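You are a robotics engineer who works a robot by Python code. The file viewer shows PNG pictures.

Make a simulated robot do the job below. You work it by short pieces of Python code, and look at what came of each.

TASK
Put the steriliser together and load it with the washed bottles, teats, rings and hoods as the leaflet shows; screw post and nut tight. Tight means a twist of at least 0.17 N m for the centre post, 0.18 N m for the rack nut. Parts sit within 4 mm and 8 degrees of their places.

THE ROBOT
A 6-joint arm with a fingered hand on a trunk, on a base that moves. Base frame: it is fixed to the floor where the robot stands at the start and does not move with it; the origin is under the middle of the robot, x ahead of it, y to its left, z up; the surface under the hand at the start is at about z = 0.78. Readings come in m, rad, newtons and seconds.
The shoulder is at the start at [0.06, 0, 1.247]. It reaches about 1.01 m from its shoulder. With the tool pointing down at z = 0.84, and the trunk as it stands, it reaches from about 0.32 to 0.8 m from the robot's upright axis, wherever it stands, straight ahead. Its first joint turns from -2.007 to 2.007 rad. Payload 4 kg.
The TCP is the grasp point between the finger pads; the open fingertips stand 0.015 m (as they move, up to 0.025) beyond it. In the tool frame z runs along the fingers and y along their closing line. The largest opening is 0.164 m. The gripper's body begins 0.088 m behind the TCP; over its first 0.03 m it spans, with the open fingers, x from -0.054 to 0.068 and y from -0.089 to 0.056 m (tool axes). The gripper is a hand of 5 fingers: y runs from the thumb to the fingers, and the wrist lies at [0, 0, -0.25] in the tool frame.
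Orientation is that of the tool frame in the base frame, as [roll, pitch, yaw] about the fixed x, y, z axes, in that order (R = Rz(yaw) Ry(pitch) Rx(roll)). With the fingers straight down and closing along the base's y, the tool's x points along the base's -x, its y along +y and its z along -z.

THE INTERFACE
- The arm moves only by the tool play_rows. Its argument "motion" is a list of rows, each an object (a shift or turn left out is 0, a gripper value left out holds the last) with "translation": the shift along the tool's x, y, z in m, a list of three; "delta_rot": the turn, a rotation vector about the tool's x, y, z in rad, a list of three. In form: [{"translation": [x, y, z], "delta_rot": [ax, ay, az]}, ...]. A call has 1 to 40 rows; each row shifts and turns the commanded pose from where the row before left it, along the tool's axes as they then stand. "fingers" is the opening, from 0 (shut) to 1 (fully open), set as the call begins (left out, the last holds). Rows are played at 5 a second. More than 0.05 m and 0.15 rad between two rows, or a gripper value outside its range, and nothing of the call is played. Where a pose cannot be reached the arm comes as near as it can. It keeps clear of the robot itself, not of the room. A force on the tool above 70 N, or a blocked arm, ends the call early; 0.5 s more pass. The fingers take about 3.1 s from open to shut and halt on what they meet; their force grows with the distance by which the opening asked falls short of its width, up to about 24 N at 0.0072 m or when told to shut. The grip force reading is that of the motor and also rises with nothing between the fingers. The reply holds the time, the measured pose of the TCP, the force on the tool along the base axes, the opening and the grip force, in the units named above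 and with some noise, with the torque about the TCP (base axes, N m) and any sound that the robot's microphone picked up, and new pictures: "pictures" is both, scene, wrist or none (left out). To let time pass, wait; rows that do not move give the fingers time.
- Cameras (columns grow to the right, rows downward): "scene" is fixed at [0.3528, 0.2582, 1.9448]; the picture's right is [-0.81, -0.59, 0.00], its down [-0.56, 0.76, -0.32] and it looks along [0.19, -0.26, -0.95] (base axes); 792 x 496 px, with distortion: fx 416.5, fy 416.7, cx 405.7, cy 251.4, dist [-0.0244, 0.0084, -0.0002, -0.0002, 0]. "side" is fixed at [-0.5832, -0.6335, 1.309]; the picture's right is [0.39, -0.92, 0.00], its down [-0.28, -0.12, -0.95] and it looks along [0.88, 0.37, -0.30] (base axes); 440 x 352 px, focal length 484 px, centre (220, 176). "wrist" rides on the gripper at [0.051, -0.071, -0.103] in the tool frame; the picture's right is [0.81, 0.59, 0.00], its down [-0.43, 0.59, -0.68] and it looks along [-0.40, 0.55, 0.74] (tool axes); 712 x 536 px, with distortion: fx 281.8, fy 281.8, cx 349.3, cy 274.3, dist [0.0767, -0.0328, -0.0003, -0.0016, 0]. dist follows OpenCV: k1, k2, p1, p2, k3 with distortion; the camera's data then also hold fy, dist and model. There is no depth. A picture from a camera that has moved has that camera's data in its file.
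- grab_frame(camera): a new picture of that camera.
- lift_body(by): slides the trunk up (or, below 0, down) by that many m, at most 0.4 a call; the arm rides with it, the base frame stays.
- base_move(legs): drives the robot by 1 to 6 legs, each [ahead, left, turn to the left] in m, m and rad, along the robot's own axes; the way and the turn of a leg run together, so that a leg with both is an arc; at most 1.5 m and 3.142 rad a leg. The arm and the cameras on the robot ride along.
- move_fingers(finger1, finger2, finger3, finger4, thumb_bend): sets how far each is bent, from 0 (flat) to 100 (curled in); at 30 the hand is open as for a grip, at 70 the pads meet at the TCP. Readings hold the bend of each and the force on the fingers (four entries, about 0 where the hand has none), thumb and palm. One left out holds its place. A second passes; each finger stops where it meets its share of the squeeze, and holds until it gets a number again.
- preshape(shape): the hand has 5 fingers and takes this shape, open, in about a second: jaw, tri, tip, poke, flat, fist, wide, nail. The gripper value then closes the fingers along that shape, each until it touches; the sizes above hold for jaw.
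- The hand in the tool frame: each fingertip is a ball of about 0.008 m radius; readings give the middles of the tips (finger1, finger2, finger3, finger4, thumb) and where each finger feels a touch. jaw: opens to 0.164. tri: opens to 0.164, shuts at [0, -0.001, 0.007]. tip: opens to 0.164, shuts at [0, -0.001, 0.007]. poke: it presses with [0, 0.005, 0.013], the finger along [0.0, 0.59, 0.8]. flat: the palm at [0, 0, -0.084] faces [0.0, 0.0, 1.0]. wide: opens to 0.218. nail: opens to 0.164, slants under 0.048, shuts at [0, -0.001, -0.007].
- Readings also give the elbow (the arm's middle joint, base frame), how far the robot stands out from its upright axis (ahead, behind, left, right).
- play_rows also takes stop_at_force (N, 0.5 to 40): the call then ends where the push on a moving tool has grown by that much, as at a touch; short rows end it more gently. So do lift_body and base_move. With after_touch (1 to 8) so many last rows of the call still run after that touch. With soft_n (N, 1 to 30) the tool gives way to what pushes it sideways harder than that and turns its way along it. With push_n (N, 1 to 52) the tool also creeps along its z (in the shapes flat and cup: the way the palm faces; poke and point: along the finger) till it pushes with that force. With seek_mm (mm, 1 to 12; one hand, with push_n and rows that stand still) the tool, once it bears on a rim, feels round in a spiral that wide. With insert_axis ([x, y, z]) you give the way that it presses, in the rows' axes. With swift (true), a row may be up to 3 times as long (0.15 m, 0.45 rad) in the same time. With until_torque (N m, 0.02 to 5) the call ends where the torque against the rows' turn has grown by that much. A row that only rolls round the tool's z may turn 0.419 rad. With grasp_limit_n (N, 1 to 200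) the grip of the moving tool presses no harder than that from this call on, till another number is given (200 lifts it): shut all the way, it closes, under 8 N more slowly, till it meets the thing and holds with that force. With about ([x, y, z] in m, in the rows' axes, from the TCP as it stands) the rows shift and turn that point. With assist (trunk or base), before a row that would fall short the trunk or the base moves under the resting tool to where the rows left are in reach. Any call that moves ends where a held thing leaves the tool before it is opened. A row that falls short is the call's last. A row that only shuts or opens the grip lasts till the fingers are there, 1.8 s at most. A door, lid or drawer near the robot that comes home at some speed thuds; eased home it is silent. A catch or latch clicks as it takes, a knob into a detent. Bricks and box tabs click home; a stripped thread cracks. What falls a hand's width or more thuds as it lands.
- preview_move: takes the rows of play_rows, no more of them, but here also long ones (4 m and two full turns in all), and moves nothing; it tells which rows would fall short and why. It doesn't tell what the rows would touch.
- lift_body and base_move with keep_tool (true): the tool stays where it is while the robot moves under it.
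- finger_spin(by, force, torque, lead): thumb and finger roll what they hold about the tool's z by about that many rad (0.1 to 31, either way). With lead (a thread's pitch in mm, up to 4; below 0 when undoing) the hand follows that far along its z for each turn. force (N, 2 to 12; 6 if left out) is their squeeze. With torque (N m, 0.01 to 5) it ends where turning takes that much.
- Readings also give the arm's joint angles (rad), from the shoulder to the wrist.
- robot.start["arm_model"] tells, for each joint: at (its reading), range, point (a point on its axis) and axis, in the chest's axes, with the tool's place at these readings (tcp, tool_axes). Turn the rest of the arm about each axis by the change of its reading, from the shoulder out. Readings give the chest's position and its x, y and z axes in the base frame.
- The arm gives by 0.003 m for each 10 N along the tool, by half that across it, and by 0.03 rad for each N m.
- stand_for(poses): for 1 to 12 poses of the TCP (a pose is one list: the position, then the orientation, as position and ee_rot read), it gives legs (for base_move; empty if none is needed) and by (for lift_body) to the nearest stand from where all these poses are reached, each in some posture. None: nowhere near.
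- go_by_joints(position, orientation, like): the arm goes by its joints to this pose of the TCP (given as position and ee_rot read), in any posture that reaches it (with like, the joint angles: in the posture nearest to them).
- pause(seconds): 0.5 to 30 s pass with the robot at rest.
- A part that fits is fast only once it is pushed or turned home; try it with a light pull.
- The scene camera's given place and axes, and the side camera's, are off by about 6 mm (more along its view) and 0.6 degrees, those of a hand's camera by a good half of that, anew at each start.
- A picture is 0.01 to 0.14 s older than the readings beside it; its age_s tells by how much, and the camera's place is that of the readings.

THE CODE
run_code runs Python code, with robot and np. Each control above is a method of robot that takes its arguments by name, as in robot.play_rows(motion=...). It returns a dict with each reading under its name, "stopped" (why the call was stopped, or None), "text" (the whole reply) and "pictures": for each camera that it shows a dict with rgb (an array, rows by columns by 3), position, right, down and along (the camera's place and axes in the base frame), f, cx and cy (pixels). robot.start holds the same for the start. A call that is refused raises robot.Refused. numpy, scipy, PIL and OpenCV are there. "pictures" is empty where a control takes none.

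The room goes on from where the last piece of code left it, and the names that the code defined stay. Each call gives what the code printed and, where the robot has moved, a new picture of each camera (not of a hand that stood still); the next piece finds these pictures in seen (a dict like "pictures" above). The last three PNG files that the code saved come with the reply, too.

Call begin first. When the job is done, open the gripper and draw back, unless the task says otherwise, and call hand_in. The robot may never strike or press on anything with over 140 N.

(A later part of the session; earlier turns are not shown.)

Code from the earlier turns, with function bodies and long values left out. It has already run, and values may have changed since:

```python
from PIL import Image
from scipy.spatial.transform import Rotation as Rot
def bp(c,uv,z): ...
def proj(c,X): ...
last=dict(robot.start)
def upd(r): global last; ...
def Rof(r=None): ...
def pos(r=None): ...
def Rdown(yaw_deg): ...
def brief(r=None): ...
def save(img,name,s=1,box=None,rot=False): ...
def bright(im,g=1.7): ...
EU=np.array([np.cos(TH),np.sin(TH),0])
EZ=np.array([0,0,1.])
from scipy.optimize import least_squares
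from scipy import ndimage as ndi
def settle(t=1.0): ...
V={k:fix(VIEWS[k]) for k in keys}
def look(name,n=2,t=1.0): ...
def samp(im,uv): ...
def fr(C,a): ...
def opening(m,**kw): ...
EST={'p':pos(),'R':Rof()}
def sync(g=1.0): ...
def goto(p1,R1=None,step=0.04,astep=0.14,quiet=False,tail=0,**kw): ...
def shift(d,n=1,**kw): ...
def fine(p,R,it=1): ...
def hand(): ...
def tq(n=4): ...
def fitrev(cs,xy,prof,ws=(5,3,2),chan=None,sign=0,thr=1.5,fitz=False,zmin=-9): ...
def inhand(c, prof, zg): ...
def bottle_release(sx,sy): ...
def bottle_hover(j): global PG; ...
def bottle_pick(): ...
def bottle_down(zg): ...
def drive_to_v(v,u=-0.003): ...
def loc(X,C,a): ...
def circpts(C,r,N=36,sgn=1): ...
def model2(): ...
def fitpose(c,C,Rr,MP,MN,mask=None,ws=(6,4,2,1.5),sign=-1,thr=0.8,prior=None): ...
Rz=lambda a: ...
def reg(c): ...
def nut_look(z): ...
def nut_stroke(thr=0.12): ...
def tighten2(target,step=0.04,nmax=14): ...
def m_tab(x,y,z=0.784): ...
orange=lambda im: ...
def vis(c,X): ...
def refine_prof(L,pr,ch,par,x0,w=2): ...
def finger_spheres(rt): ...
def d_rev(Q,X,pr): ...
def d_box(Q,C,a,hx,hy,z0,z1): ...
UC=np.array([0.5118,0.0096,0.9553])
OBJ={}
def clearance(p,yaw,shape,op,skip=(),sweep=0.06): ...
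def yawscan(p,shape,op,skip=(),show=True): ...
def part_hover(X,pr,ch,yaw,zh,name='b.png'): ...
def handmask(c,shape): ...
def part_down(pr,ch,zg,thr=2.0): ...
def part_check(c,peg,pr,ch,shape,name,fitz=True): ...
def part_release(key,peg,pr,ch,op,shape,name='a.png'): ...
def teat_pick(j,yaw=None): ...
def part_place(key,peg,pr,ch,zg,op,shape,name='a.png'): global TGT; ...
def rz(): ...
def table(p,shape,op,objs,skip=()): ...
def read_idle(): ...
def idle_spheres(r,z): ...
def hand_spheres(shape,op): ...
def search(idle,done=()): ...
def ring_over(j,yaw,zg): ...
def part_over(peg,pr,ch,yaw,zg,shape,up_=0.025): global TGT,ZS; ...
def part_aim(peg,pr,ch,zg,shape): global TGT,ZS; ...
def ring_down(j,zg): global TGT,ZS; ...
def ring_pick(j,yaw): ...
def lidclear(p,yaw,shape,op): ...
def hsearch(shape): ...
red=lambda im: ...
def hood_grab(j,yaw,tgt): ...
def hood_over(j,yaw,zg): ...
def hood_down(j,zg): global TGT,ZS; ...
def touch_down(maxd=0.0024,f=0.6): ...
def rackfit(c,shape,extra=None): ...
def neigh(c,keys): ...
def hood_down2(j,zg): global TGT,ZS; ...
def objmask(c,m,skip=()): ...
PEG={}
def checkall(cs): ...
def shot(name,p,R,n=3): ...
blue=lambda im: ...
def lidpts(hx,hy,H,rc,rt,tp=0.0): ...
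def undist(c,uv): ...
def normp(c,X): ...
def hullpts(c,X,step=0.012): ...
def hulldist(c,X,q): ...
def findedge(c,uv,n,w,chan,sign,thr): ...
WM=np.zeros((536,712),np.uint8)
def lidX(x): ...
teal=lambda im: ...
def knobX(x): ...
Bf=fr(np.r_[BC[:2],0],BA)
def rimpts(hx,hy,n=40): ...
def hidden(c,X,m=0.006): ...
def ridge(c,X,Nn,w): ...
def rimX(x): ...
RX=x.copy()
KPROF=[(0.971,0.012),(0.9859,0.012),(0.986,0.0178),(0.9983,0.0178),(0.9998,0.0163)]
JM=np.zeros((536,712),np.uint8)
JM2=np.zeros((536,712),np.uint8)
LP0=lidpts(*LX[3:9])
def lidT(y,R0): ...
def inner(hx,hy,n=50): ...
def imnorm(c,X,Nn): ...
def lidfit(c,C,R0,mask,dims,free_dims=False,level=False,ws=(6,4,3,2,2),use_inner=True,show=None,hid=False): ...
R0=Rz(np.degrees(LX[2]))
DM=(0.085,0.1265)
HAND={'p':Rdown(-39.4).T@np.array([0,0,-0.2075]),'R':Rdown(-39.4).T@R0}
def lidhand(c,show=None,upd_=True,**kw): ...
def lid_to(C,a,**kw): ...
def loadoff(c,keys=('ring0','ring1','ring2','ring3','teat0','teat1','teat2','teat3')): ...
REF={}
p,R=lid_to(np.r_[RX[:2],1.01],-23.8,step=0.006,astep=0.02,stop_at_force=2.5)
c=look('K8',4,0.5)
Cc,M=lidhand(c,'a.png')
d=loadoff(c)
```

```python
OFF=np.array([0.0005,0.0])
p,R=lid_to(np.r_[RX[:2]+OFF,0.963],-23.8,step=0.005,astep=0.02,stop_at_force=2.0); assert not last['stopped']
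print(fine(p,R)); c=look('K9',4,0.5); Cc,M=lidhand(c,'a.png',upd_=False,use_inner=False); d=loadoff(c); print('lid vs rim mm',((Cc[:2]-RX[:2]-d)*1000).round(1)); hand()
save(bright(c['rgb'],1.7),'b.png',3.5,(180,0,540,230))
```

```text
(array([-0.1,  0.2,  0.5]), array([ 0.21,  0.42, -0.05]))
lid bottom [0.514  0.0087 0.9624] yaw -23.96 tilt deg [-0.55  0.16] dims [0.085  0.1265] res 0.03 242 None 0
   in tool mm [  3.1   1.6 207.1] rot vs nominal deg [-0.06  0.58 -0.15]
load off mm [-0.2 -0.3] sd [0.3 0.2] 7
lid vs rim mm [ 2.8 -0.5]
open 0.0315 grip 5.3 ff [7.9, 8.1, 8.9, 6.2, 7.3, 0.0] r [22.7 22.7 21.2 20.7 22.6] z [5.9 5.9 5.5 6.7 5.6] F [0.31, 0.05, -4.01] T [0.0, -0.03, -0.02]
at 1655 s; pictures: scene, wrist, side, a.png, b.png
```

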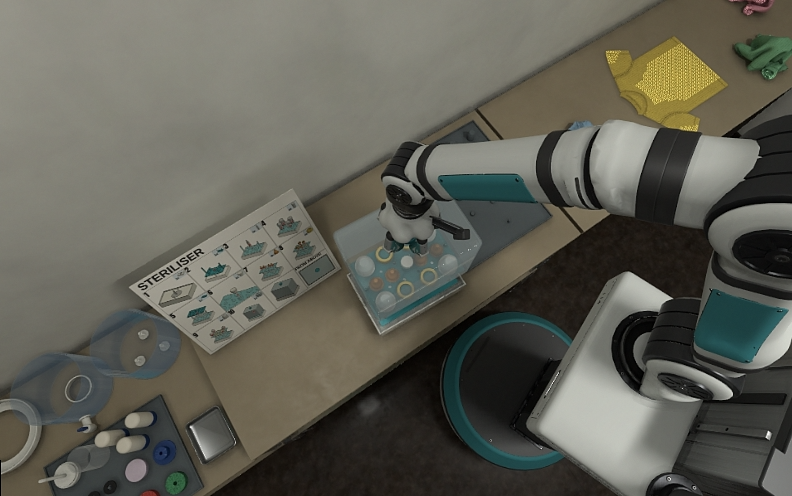

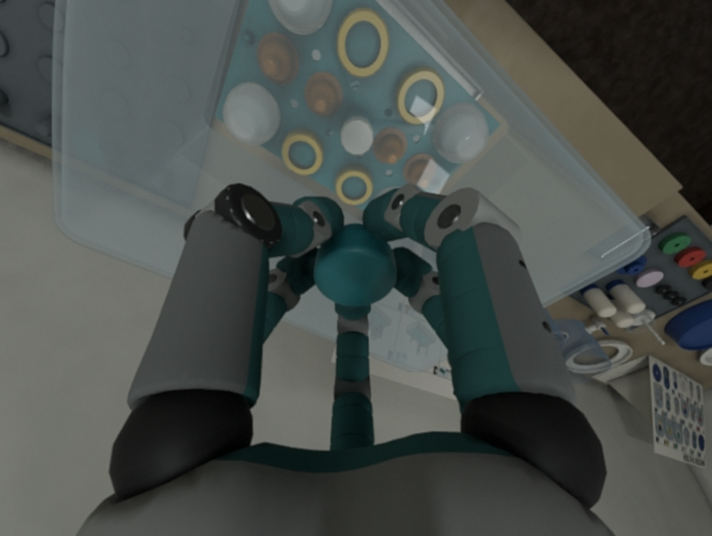

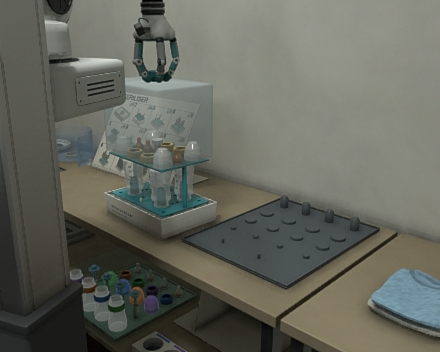

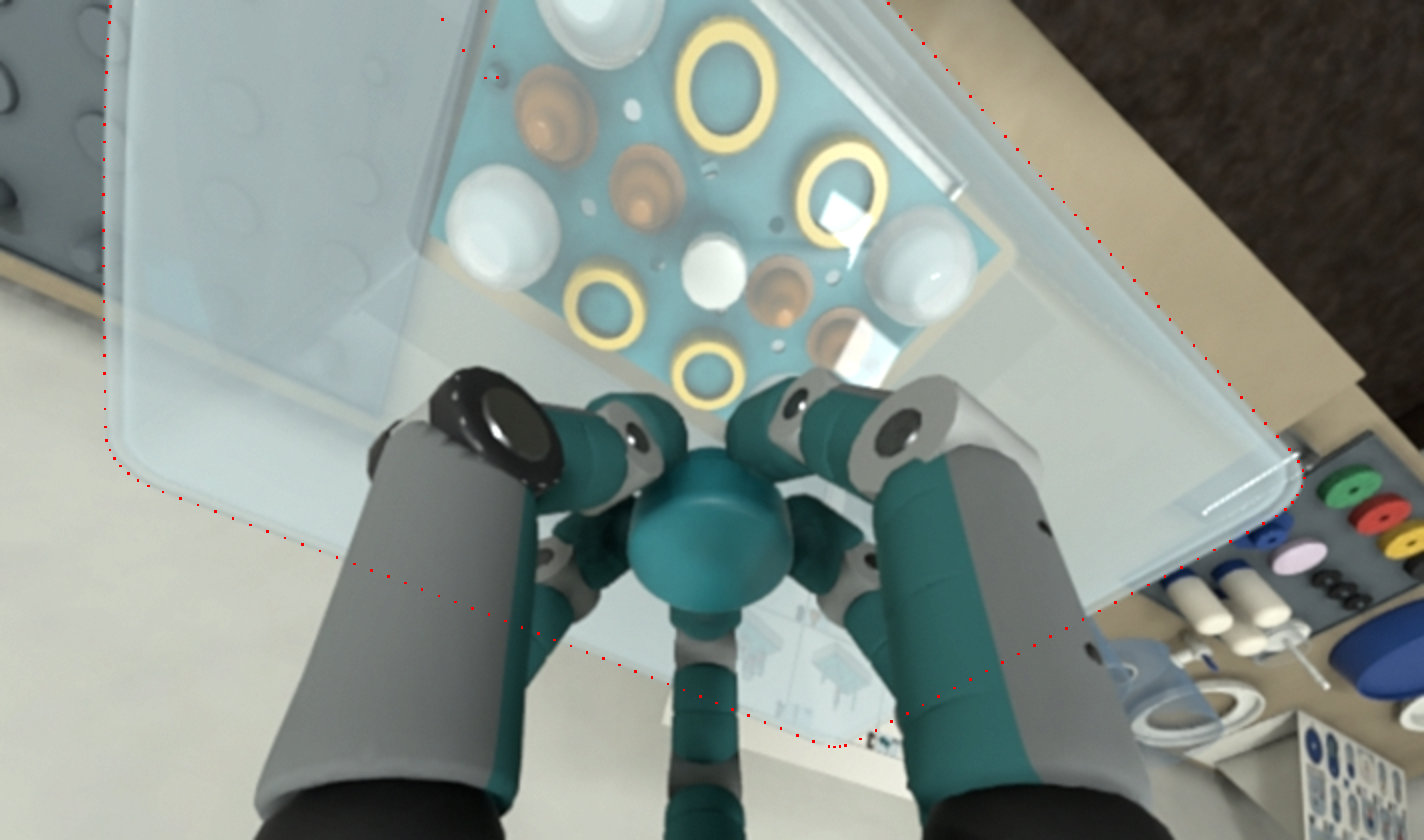

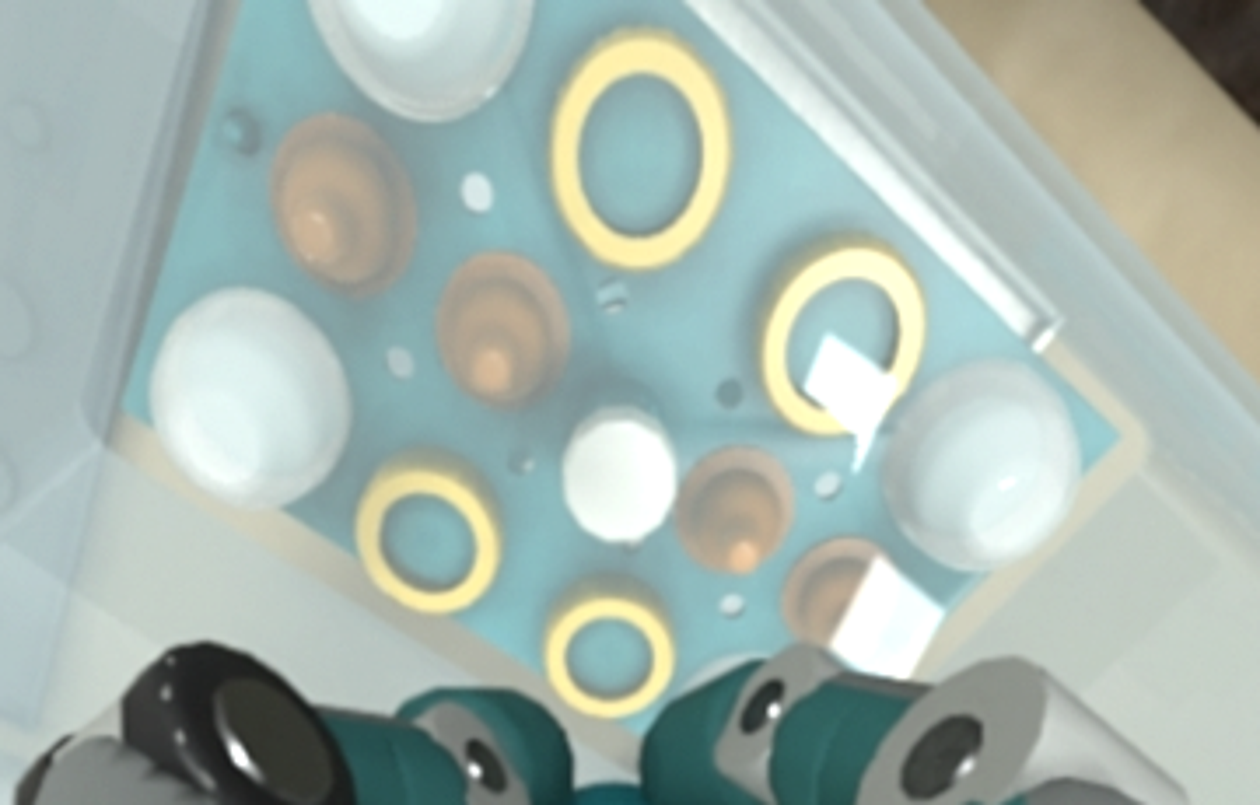

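```python
def lidnow():
    P_=[]
    for i in range(3): settle(0.5); P_.append(pos()+Rof()@HAND['p'])
    return np.mean(P_,0)
OFF=np.array([-0.0005,0.0])
sync(0.5)
p,R=lid_to(np.r_[RX[:2]+OFF,0.962],-23.8); print(((lidnow()-np.r_[RX[:2],0])*1000).round(1))
p,R=lid_to(np.r_[RX[:2]+OFF,0.94],-23.8,step=0.003,stop_at_force=2.0); assert not last['stopped']; print(((lidnow()-np.r_[RX[:2],0])*1000).round(1),last['mean force'])
p,R=lid_to(np.r_[RX[:2]+OFF,0.895],-23.9,step=0.005,stop_at_force=2.0); assert not last['stopped']; print(((lidnow()-np.r_[RX[:2],0])*1000).round(1),last['mean force'])
p,R=lid_to(np.r_[RX[:2]+OFF,0.85],-23.95,step=0.005,stop_at_force=2.0); assert not last['stopped']; print(((lidnow()-np.r_[RX[:2],0])*1000).round(1),last['mean force'])
c=look('K10',4,0.5); Cc,M=lidhand(c,'a.png',upd_=False,use_inner=False); d=loadoff(c); print('lid vs rim mm',((Cc[:2]-RX[:2]-d)*1000).round(1)); hand()
save(bright(c['rgb'],1.7),'b.png',5,(370,0,560,170))
```

```text
[ -0.5   0.  963. ]
[  0.9  -0.2 940.3] [-0.11, 0.1, -3.22]
[  0.2   1.6 895.1] [-0.34, -0.11, -4.05]
[  0.5   1.  850.3] [-0.47, 0.02, -3.49]
lid bottom [0.5139 0.0099 0.8502] yaw -24.15 tilt deg [-0.67 -0.01] dims [0.085  0.1265] res 0.01 233 None 0
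   in tool mm [  1.3   2.1 207. ] rot vs nominal deg [-0.26  0.09  0.04]
load off mm [0.8 0.4] sd [0.3 0.1] 4
lid vs rim mm [ 1.7 -0.1]
open 0.0314 grip 6.2 ff [11.8, 7.2, 8.6, 6.4, 6.0, 0.0] r [22.7 22.7 22.4 21.8 22.6] z [5.9 5.9 6.2 6.3 5.6] F [0.16, 0.07, -3.3] T [-0.04, 0.0, 0.0]
at 1669 s; pictures: scene, wrist, side, a.png, b.png
```

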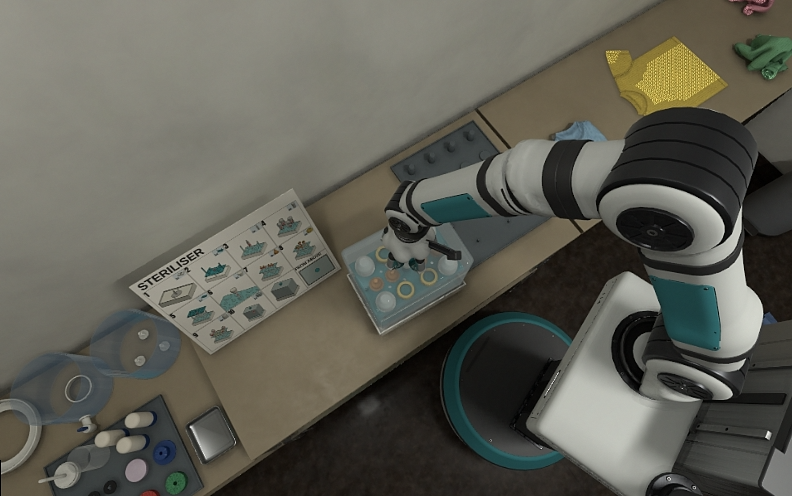

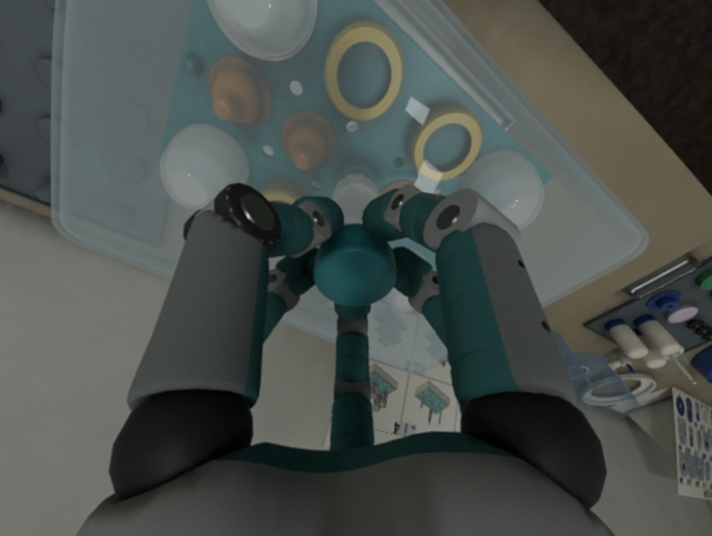

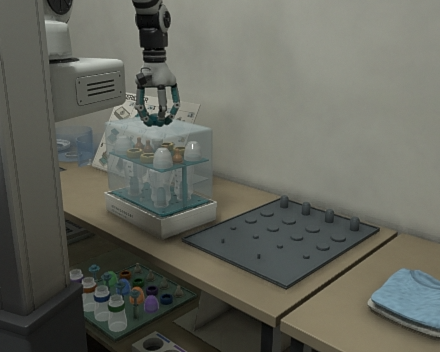

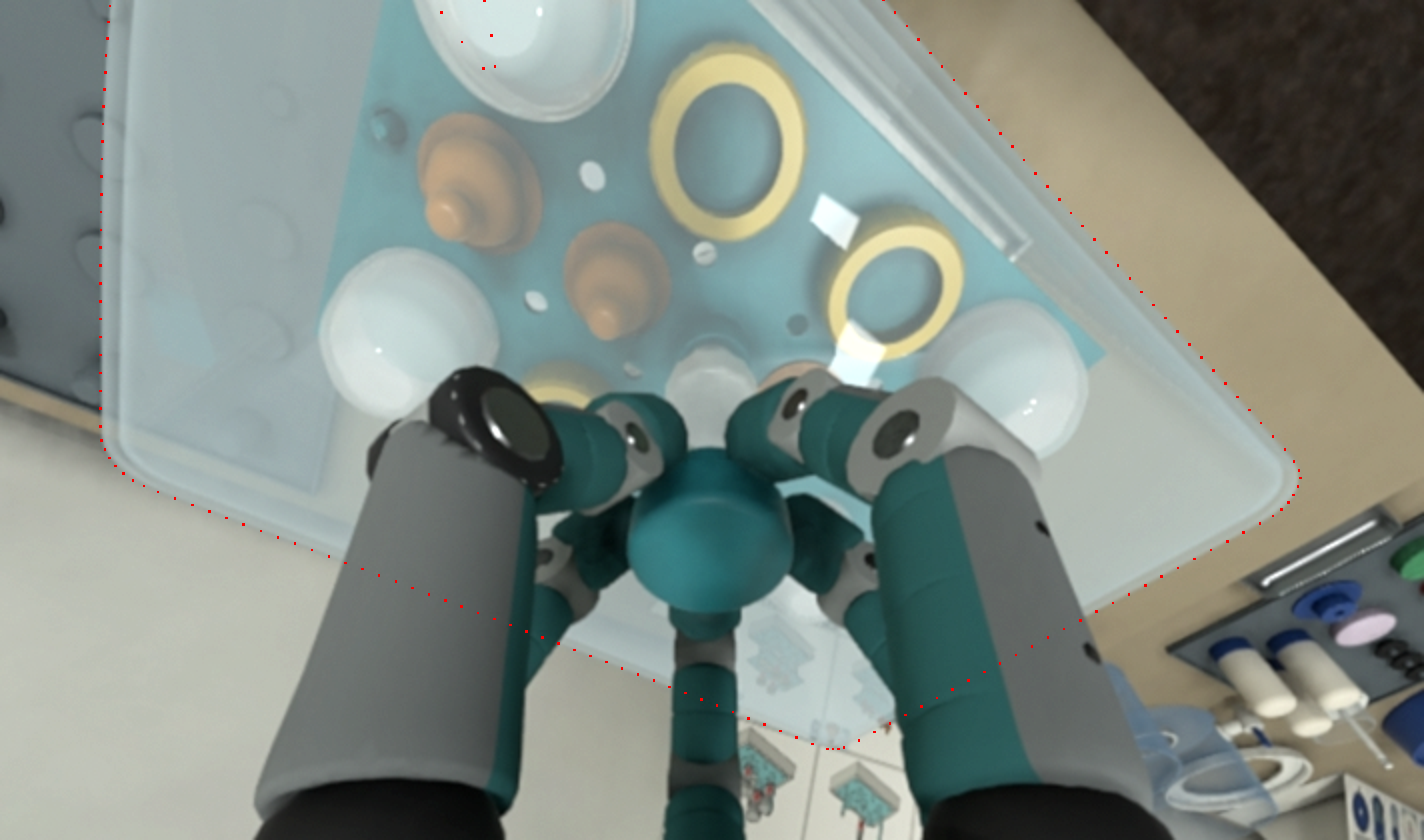

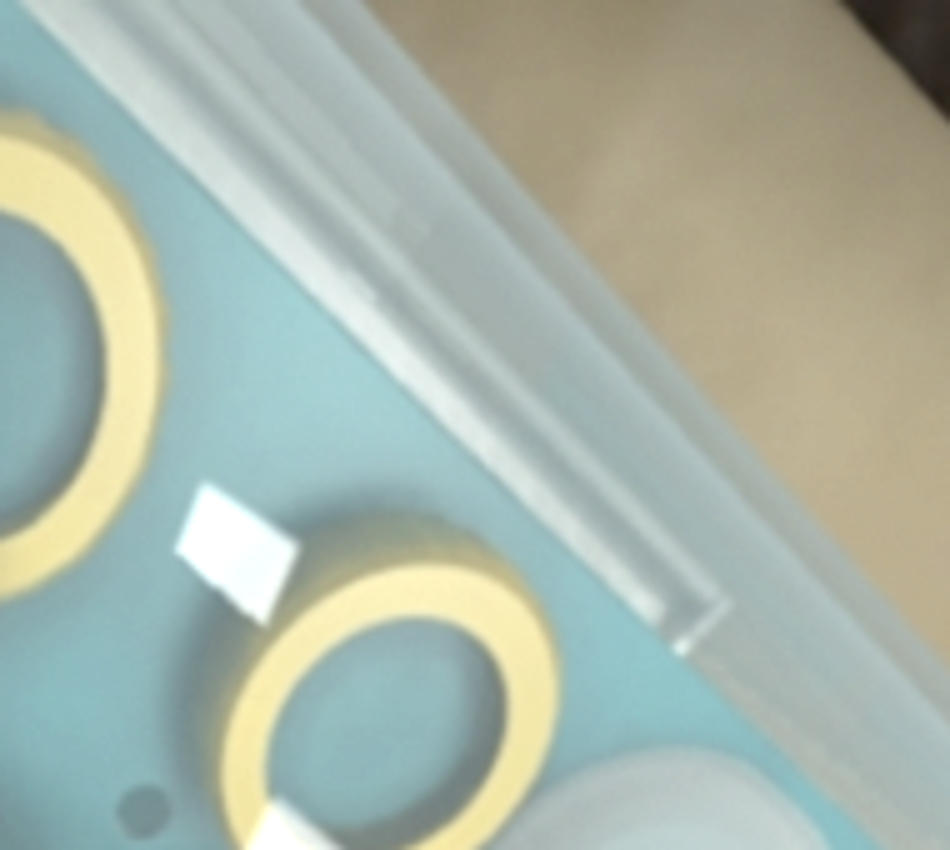

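```python
def rimoff(c):
    X,Nn=rimX(RX); P_,N_=rimpts(RX[4],RX[5]); e,ok=ridge(c,X,Nn,0.003); k=ok&(N_[:,0]<-0.5)
    Y=bp(c,e[k],RX[2]); o=-((Y-X[k])*Nn[k]).sum(1)*1000
    # left end of the rim, in the strip that the rack leaves free
    Rf=fr(RX[:3],np.degrees(RX[3])); Xl=np.array([Rf(a,RX[5],0) for a in np.arange(-0.0905,-0.084,0.001)]); Nl=np.tile(Rz(np.degrees(RX[3]))[:,1],(len(Xl),1))
    s=np.arange(-0.005,0.005,0.0002); uv=proj(c,(Xl[:,None]+s[None,:,None]*Nl[:,None]).reshape(-1,3)).reshape(len(Xl),len(s),2); pr=samp(c['rgbf'][...,0],uv).mean(0)
    ov=s[ndi.gaussian_filter1d(pr,2).argmax()]*1000
    print('rim seen off: u %.1f (sd %.1f, n %d) v %.1f'%(np.median(o),o.std(),k.sum(),ov)); return Rz(np.degrees(RX[3]))[:2,:2]@np.array([np.median(o),ov])/1000
def lidstate(name,upd_=True):
    c=look(name,4,0.7); Cc,M=lidhand(c,None,upd_=upd_,use_inner=False); d=loadoff(c); r=rimoff(c); M2=Rz(np.degrees(RX[3]))[:2,:2]
    print('lid vs rim (u,v) mm: by load',((Cc[:2]-RX[:2]-d)@M2*1000).round(1),'by rim',((Cc[:2]-RX[:2]-r)@M2*1000).round(1),'F',last.get('mean force',last['wrist_force']))
    return c,Cc,M,Cc[:2]-RX[:2]-0.5*(d+r)
rimoff(V['K9']); rimoff(V['K10'])
lidhand(V['K10'],None,use_inner=False)
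OFF=np.array([0.0003,0.0]); sync(0.5)
p,R=lid_to(np.r_[RX[:2]+OFF,0.8445],-23.97,step=0.003,astep=0.004,stop_at_force=2.0); assert not last['stopped']
c,Cc,M,dd=lidstate('K11')
```

```text
rim seen off: u 0.2 (sd 0.1, n 21) v -1.4
rim seen off: u 0.4 (sd 0.2, n 22) v -0.4
lid bottom [0.5139 0.0099 0.8502] yaw -24.15 tilt deg [-0.67 -0.01] dims [0.085  0.1265] res 0.01 233 None 0
   in tool mm [  1.3   2.1 207. ] rot vs nominal deg [-0.26  0.09  0.04]
lid bottom [0.5116 0.0116 0.8443] yaw -23.95 tilt deg [ 0.31 -0.35] dims [0.085  0.1265] res 0.01 227 None 0
   in tool mm [  2.3   2.7 207.1] rot vs nominal deg [-0.42  0.35 -0.33]
load off mm [-0.   0.4] sd [0.2 0.1] 4
Traceback (most recent call last):
  File "code147", line 10, in lidstate
    c=look(name,4,0.7); Cc,M=lidhand(c,None,upd_=upd_,use_inner=False); d=loadoff(c); r=rimoff(c); M2=Rz(np.degrees(RX[3]))[:2,:2]
                                                                                        ~~~~~~^^^
  File "code147", line 3, in rimoff
    Y=bp(c,e[k],RX[2]); o=-((Y-X[k])*Nn[k]).sum(1)*1000
  File "code2", line 18, in bp
    v=ray(c,uv); o=np.array(c['position'])
  File "code2", line 14, in ray
    p=cv2.undistortPointsIter(np.array(uv,float).reshape(-1,1,2),K,d,None,None,(cv2.TERM_CRITERIA_COUNT|cv2.TERM_CRITERIA_EPS,50,1e-9)).reshape(-1,2)
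      ~~~~~~~~~~~~~~~~~~~~~~~^^^^^^^^^^^^^^^^^^^^^^^^^^^^^^^^^^^^^^^^^^^^^^^^^^^^^^^^^^^^^^^^^^^^^^^^^^^^^^^^^^^^^^^^^^^^^^^^^^^^^^^^^^
cv2.error: OpenCV(4.12.0) /io/opencv/modules/calib3d/src/undistort.dispatch.cpp:347: error: (-215:Assertion failed) CV_IS_MAT(_src) && CV_IS_MAT(_dst) && (_src->rows == 1 || _src->cols == 1) && (_dst->rows == 1 || _dst->cols == 1) && _src->cols + _src->rows - 1 == _dst->rows + _dst->cols - 1 && (CV_MAT_TYPE(_src->type) == CV_32FC2 || CV_MAT_TYPE(_src->type) == CV_64FC2) && (CV_MAT_TYPE(_dst->type) == CV_32FC2 || CV_MAT_TYPE(_dst->type) == CV_64FC2) in function 'cvUndistortPointsInternal'
at 1672 s; pictures: scene, wrist, side
```

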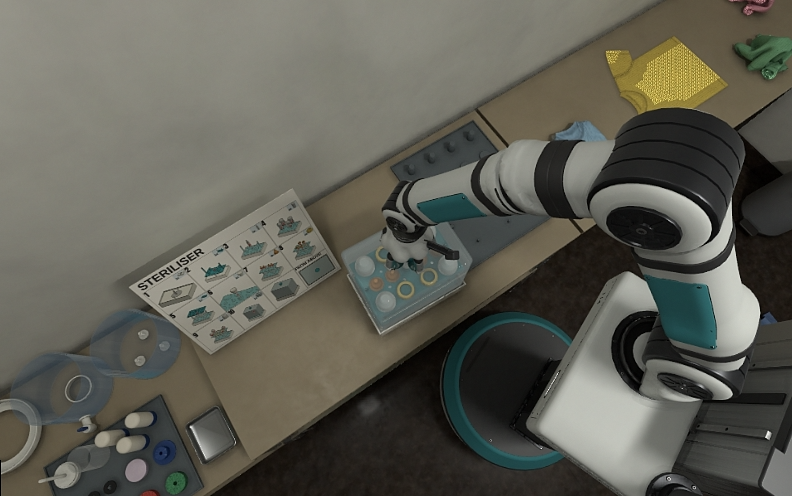

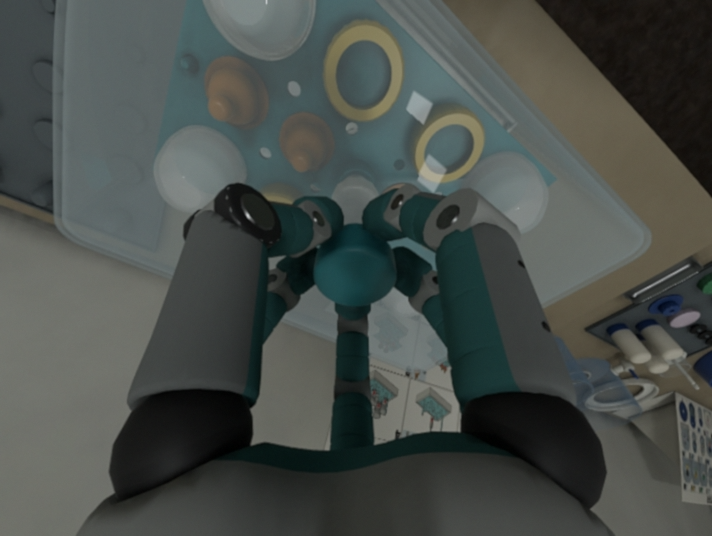

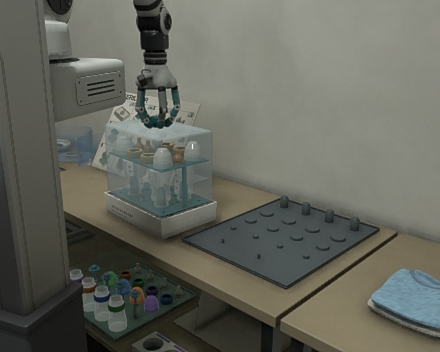

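```python
hidden.__defaults__=(0.002,)
rimoff(V['K11'])
shift([-0.0001,-0.0014,-0.0015],1)
c,Cc,M,dd=lidstate('K12'); print((dd*1000).round(1))
save(bright(c['rgb'],1.7),'b.png',5,(370,0,560,170))
```

```text
rim seen off: u -0.2 (sd 0.0, n 23) v -0.4
lid bottom [0.5111 0.0094 0.8435] yaw -23.94 tilt deg [ 0.39 -0.37] dims [0.085  0.1265] res 0.01 227 None 0
   in tool mm [  2.5   2.4 207.1] rot vs nominal deg [-0.38  0.43 -0.34]
load off mm [ 0.5 -0.2] sd [0.2 0.1] 4
rim seen off: u 0.6 (sd 0.1, n 23) v -0.8
lid vs rim (u,v) mm: by load [-0.7 -0.3] by rim [-0.8  0.5] F [-0.13, 0.09, -3.48]
[-0.7  0.4]
at 1673 s; pictures: scene, wrist, side, b.png
```

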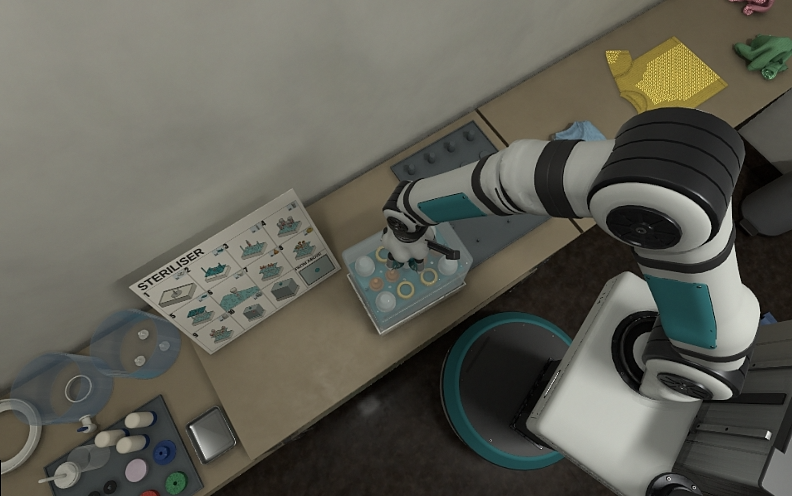

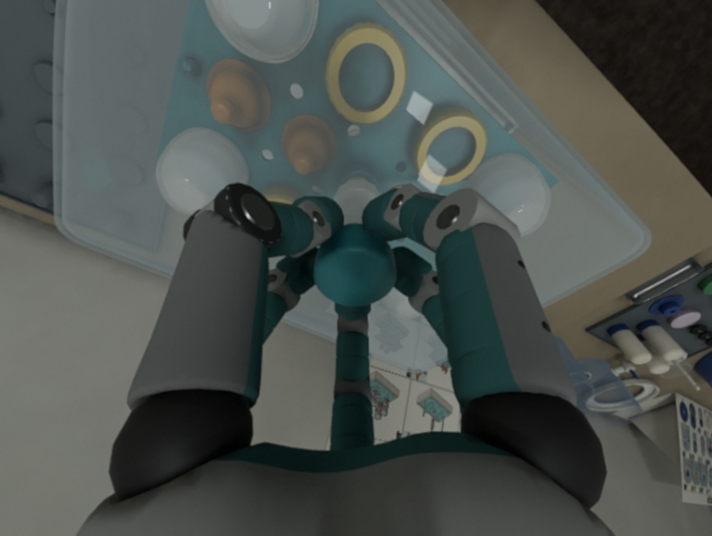

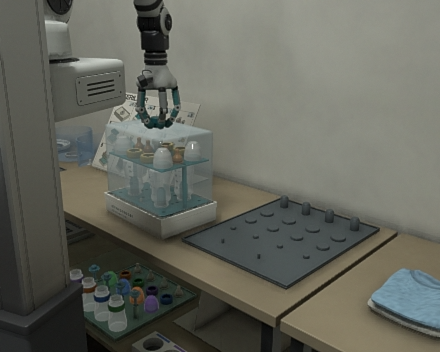

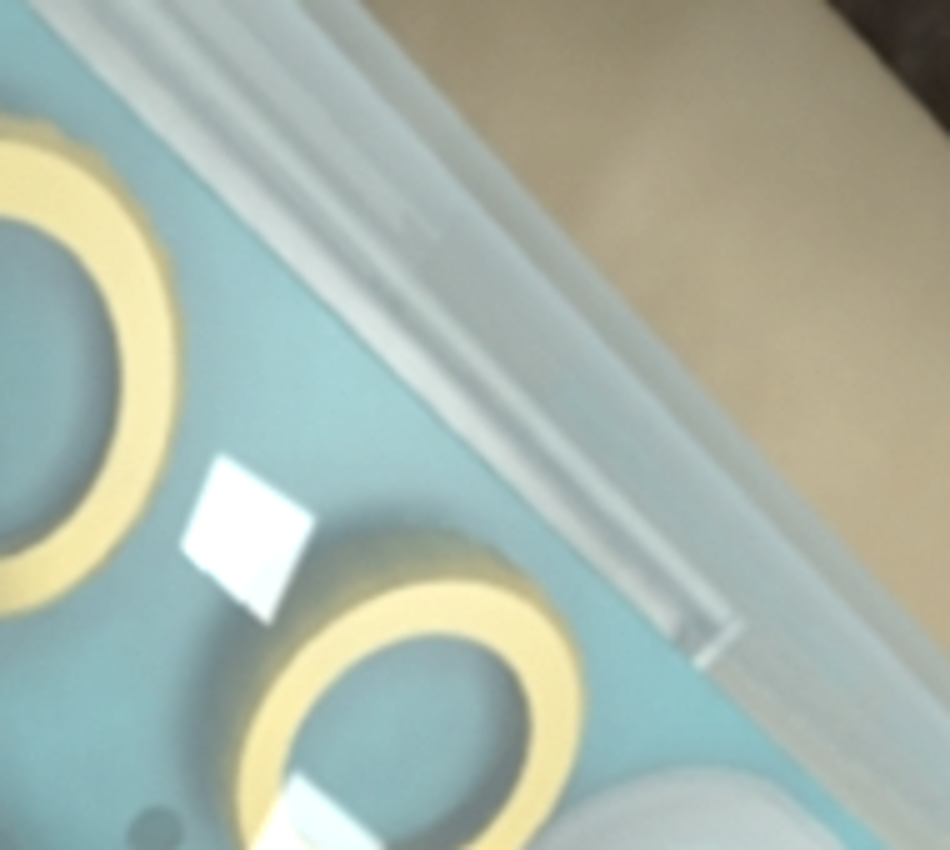

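```python
shift([0.0004,-0.0002,-0.0195],13,stop_at_force=2.0); print(last['stopped'])
print((lidnow()*1000).round(1),tq())
c,Cc,M,dd=lidstate('K13',False); hand()
```

```text
stopped in row 11: the force on the tool changed by as much as was asked; the commanded pose now lies on the row's line, as far along as the tool got
[511.4   8.9 829.4] (array([-0.048, -0.05 ,  0.015]), array([ 0.04,  0.21, -3.  ]))
lid bottom [0.5115 0.0085 0.8295] yaw -23.93 tilt deg [ 0.27 -0.19] dims [0.085  0.1265] res 0.01 226 None 0
   in tool mm [  2.2   2.2 207. ] rot vs nominal deg [-0.33  0.33 -0.35]
load off mm [ 0.6 -0.2] sd [0.2 0.1] 4
rim seen off: u 0.6 (sd 0.1, n 23) v -0.8
lid vs rim (u,v) mm: by load [-0.1 -1. ] by rim [-0.1 -0.2] F [-0.27, -0.33, -3.02]
open 0.0315 grip 5.8 ff [10.5, 7.3, 8.6, 9.5, 5.7, 0.0] r [22.7 23.  22.4 21.1 22.6] z [5.9 5.4 6.2 5.8 5.6] F [-0.27, -0.33, -3.02] T [-0.05, -0.06, 0.02]
at 1680 s; pictures: scene, wrist, side
```

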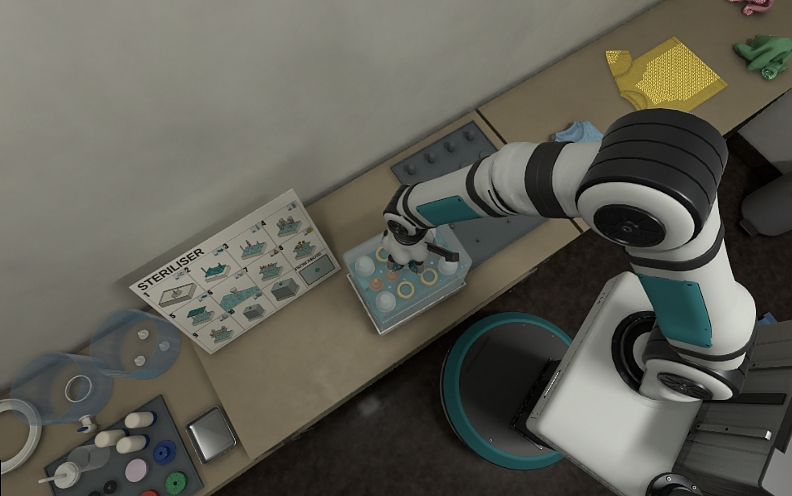

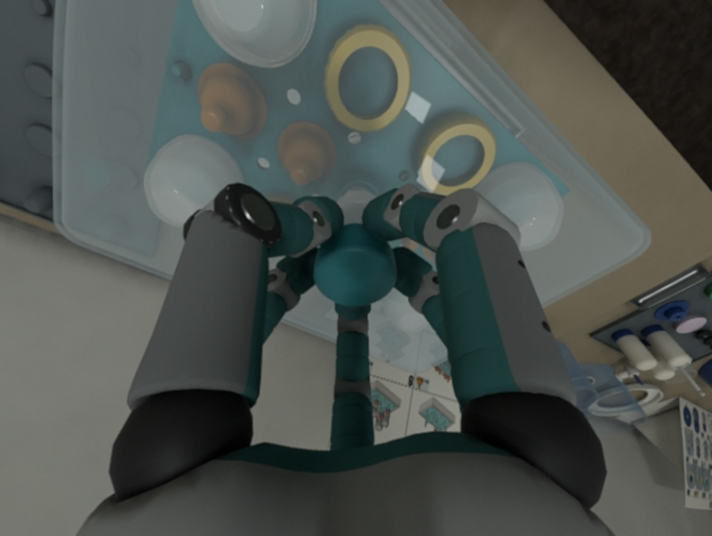

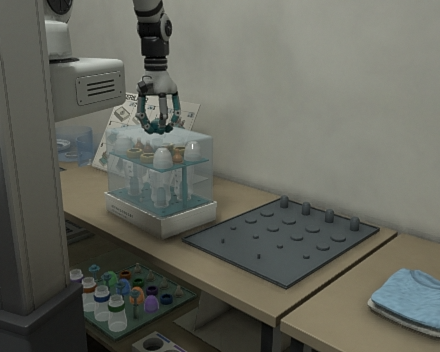

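```python
for i in range(7):
    shift([0,0,-0.0006],1); T,F=tq(2); print(round((pos()+Rof()@HAND['p'])[2]*1000,1),F,T)
    if F[2]>1.0: break
c,Cc,M,dd=lidstate('K14',False); hand()
```

```text
829.4 [ 0.18  0.14 -3.01] [-0.02  -0.02   0.005]
828.9 [-0.6   0.11 -1.9 ] [-0.015 -0.05   0.   ]
828.6 [-0.45  0.09 -0.98] [-0.03 -0.12  0.03]
828.6 [-1.21 -0.26 -0.58] [-0.06  -0.135 -0.01 ]
828.4 [0.42 0.2  1.94] [-0.055 -0.14  -0.04 ]
lid bottom [0.5139 0.0085 0.8288] yaw -24.10 tilt deg [-0.34  0.09] dims [0.085  0.1265] res 0.03 229 None 0
   in tool mm [  0.3   2.8 206.8] rot vs nominal deg [-0.43 -0.25 -0.13]
load off mm [0.6 0.1] sd [0.4 0.1] 4
rim seen off: u -0.0 (sd 0.2, n 23) v -0.4
lid vs rim (u,v) mm: by load [ 2.2 -0.3] by rim [2.6 0.4] F [0.74, 0.41, 2.39]
open 0.0321 grip 5.6 ff [10.9, 7.8, 11.4, 9.4, 5.8, 0.0] r [22.7 22.7 22.4 21.1 22.6] z [5.9 5.8 6.2 5.8 5.6] F [0.74, 0.41, 2.39] T [-0.05, -0.16, -0.04]
at 1688 s; pictures: scene, wrist, side
```

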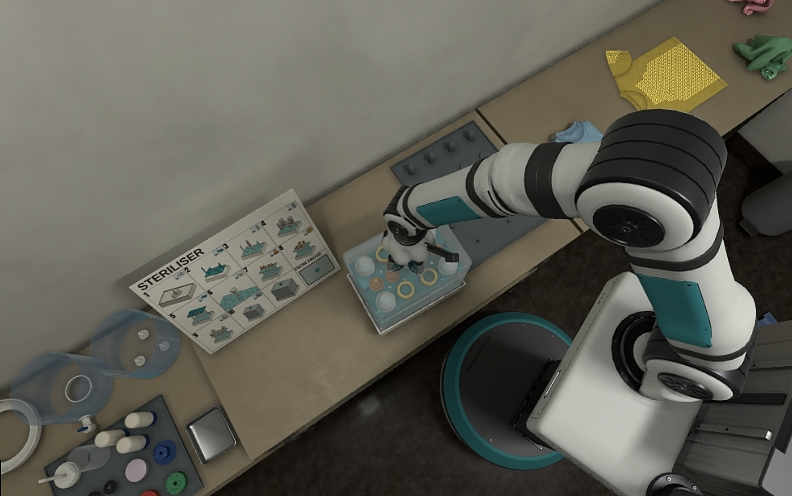

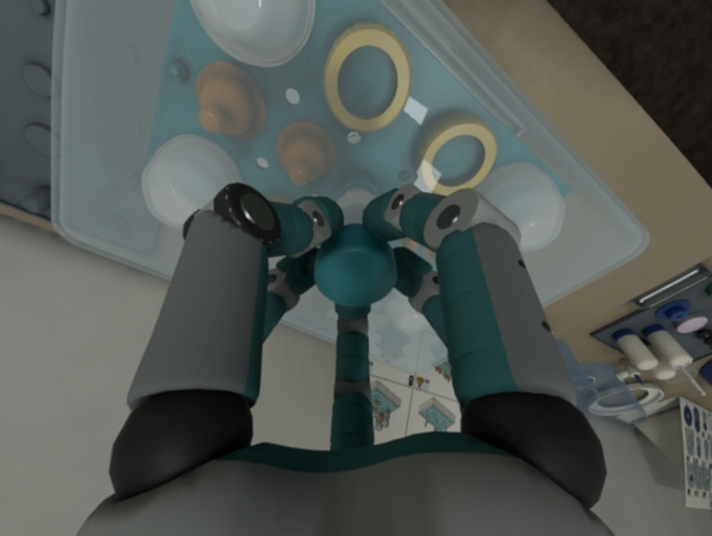

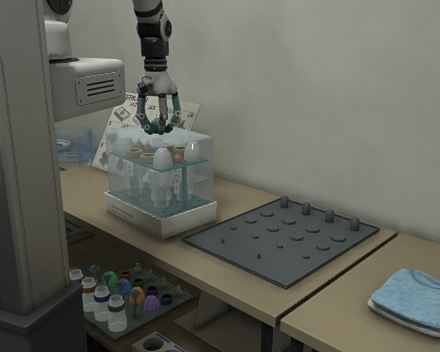

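```python
shift([0,0,0.0008],1); print(tq(2))
opening(0.054,grasp_limit_n=200); settle(1.5); hand()
shift([0,0,0.012],4); shift([0,0,0.03],3)
c=look('K15',4,1.0); hand()
Cc,M,_=lidfit(c,np.r_[RX[:2],0.8285],Rz(-24),JM,DM,use_inner=False,show='a.png'); d=loadoff(c); r=rimoff(c)
print('lid vs rim',((Cc[:2]-RX[:2]-d)*1000).round(1),((Cc[:2]-RX[:2]-r)*1000).round(1))
```

```text
(array([-0.05, -0.15, -0.04]), array([-0.46, -0.93,  0.06]))
open 0.0551 grip 0.0 ff [0.0, 3.7, 2.6, 0.0, 0.0, 0.0] r [36.  38.1 36.9 35.5 35.6] z [7.6 6.6 6.9 7.3 6.9] F [-0.89, -0.59, 6.64] T [0.16, -0.14, 0.01]
open 0.0537 grip 0.0 ff [0.0, 0.1, 0.1, 0.1, 0.0, 0.1] r [36.  34.3 34.6 35.5 35.6] z [7.6 7.1 7.7 7.3 6.9] F [0.11, -0.19, 0.02] T [-0.01, 0.02, -0.02]
lid bottom [0.5136 0.0095 0.8279] yaw -23.85 tilt deg [-0.44 -0.87] dims [0.085  0.1265] res 0.01 123 None 0
load off mm [ 1.  -0.6] sd [0.3 0.2] 4
rim seen off: u 1.0 (sd 0.1, n 23) v -0.6
lid vs rim [1.2 0.5] [1.5 0.9]
at 1696 s; pictures: scene, wrist, side, a.png
```

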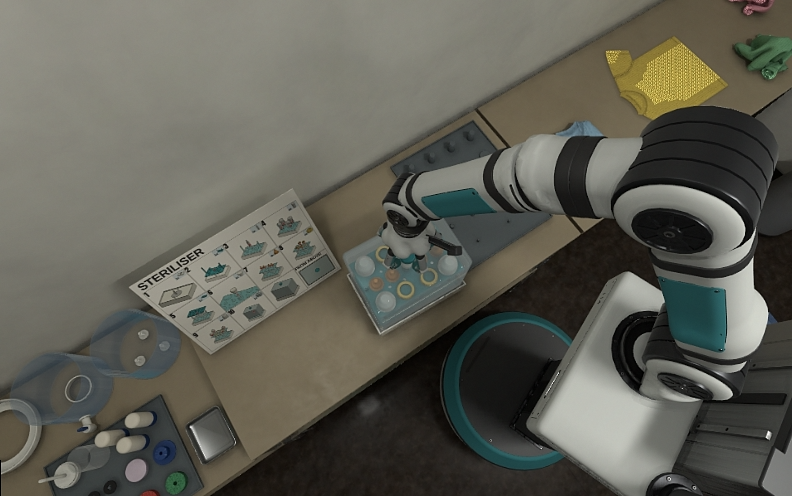

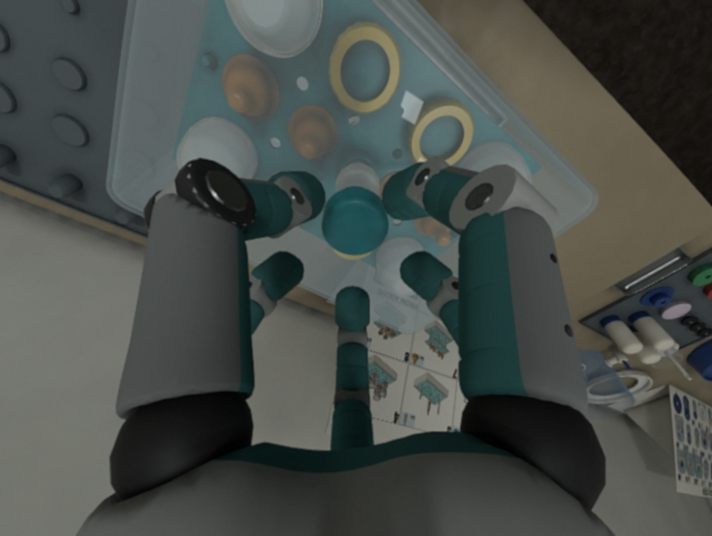

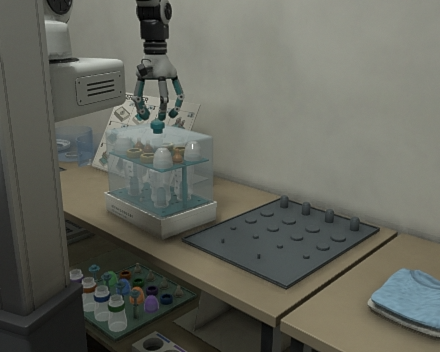

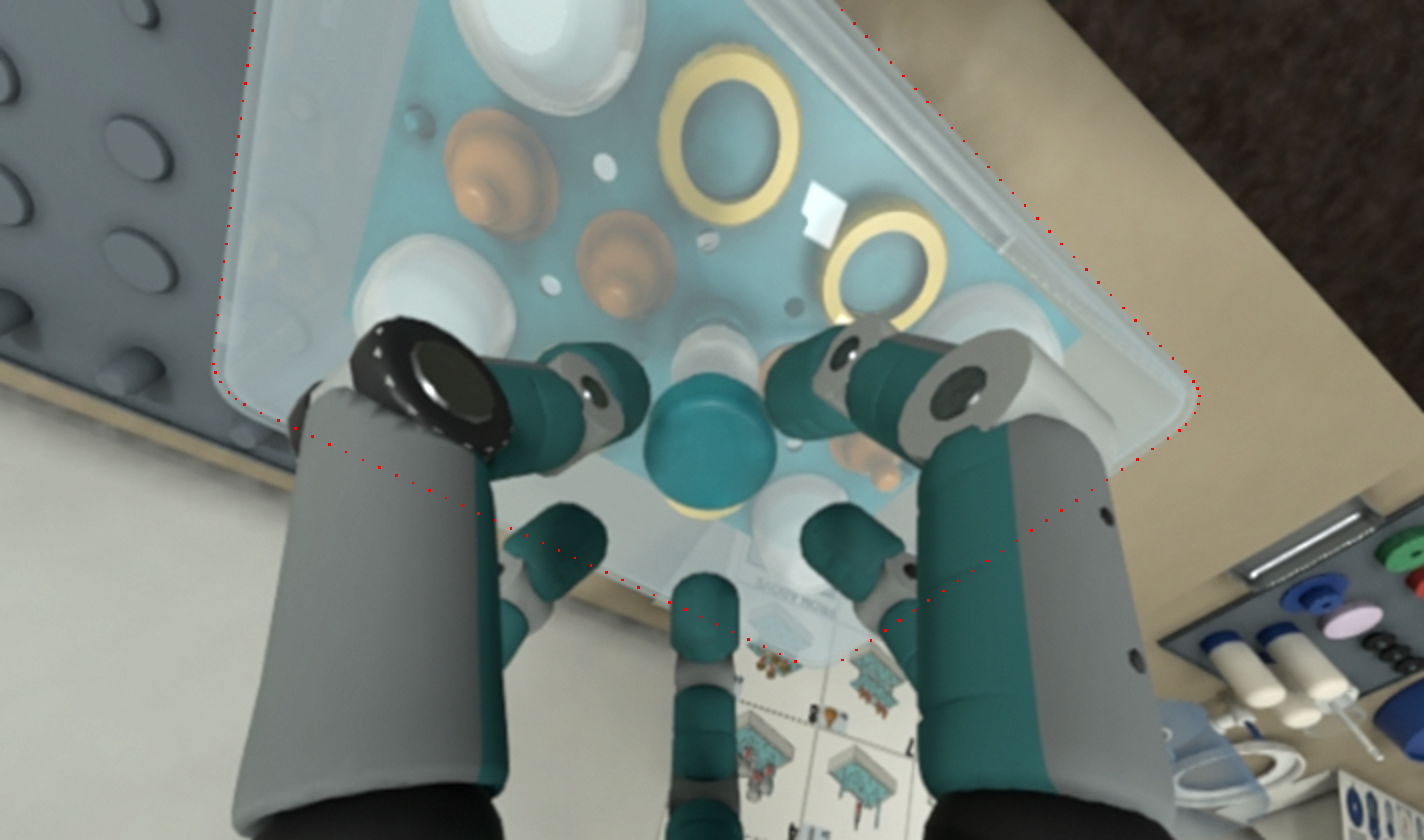

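```python
goto(np.r_[EST['p'][:2],1.13],Rdown(-43),quiet=True)
upd(robot.preshape(shape='wide'))
ims=[]
for nm,(a_,b_),hd in(('F3',(-0.04,-0.10),35),('F4',(0.07,-0.10),100),('F2',(-0.05,0.0),-24),('F1',(-0.04,0.10),-85),('F0',(0.07,0.10),-150)):
    c=shot(nm,Bf(a_,b_,1.12),Rdown(hd-54)); ims.append(bright(c['rgb'],1.4)[:360,100:620])
ims.append(ims[0]*0)
Image.fromarray(np.vstack([np.hstack(ims[:2]),np.hstack(ims[2:4]),np.hstack(ims[4:])])).save('a.png')
cs=[V['F%d'%i] for i in range(5)]
y=np.r_[RX[:2],0.8285,0,0,0]; R0_=Rz(-24)
for w in(5,3,2,2):
    Cc,M=lidT(y,R0_); E=[]
    for c in cs:
        uv,n=hullpts(c,Cc+LP0@M.T,0.01); e,ok=findedge(c,uv,n,w,blue,-1,0.8); ok&=samp(WM.astype(float),e)<0.1; E.append(undist(c,e[ok]))
    def f(z):
        Cc,M=lidT(z,R0_); return np.concatenate([hulldist(c,Cc+LP0@M.T,q) for c,q in zip(cs,E)])
    s=least_squares(f,y,loss='cauchy',f_scale=0.5,x_scale=0.001); y=s.x
Cc,M=lidT(y,R0_); print('lid bottom',Cc,'top',Cc+M[:,2]*0.191,'yaw',np.degrees(np.arctan2(M[1,0],M[0,0])),'tilt',np.degrees(M[:2,2]),np.median(abs(s.fun)),len(s.fun))
KP2=[(z+0.0485,r) for z,r in KPROF]
print('knob',fitrev(cs,RX[:2],KP2,chan=teal,sign=-1,fitz=True))
for k,(pg,j) in PEG.items():
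    pr=OBJ[k][1]; pr2=[(z-pr[0][0]+UC[2],r) for z,r in pr]
    x,e,n=fitrev([c for c in cs if proj(c,pg)[1]<330],pg,pr2,chan=(red if k[:4]=='hood' else orange),sign=-1,fitz=True,thr=0.7); print(k,((x-np.r_[pg[:2],0])*1000).round(1),e,n)
```

```text
lid bottom [0.5139 0.0062 0.8292] top [0.5096 0.0099 1.0201] yaw -24.317089567204363 tilt [-1.2908  1.0885] 0.7248028844047125 1269
knob (array([ 0.5124,  0.0085, -0.0016]), 0.73, 398)
teat0 [-0.3  2.4  0.3] 0.49 348
teat1 [-0.   2.1  0.2] 0.5 359
teat2 [0.  0.9 0.2] 0.48 373
teat3 [-0.4  1.7  0.4] 0.49 373
ring0 [ 1.6  2.2 -0.8] 0.63 356
ring3 [0.8 1.6 0.2] 0.51 372
ring2 [1.1 1.4 0. ] 0.5 359
ring1 [ 1.6  0.4 -0.3] 0.55 367
hoodP0 [1.4 1.1 0.4] 0.46 319
hoodP1 [0.5 0.9 0.3] 0.47 333
hoodP2 [-0.1  1.6 -0.4] 0.49 315
hoodP3 [0.8 1.  0.6] 0.48 339
at 1714 s; pictures: scene, wrist, side, a.png
```

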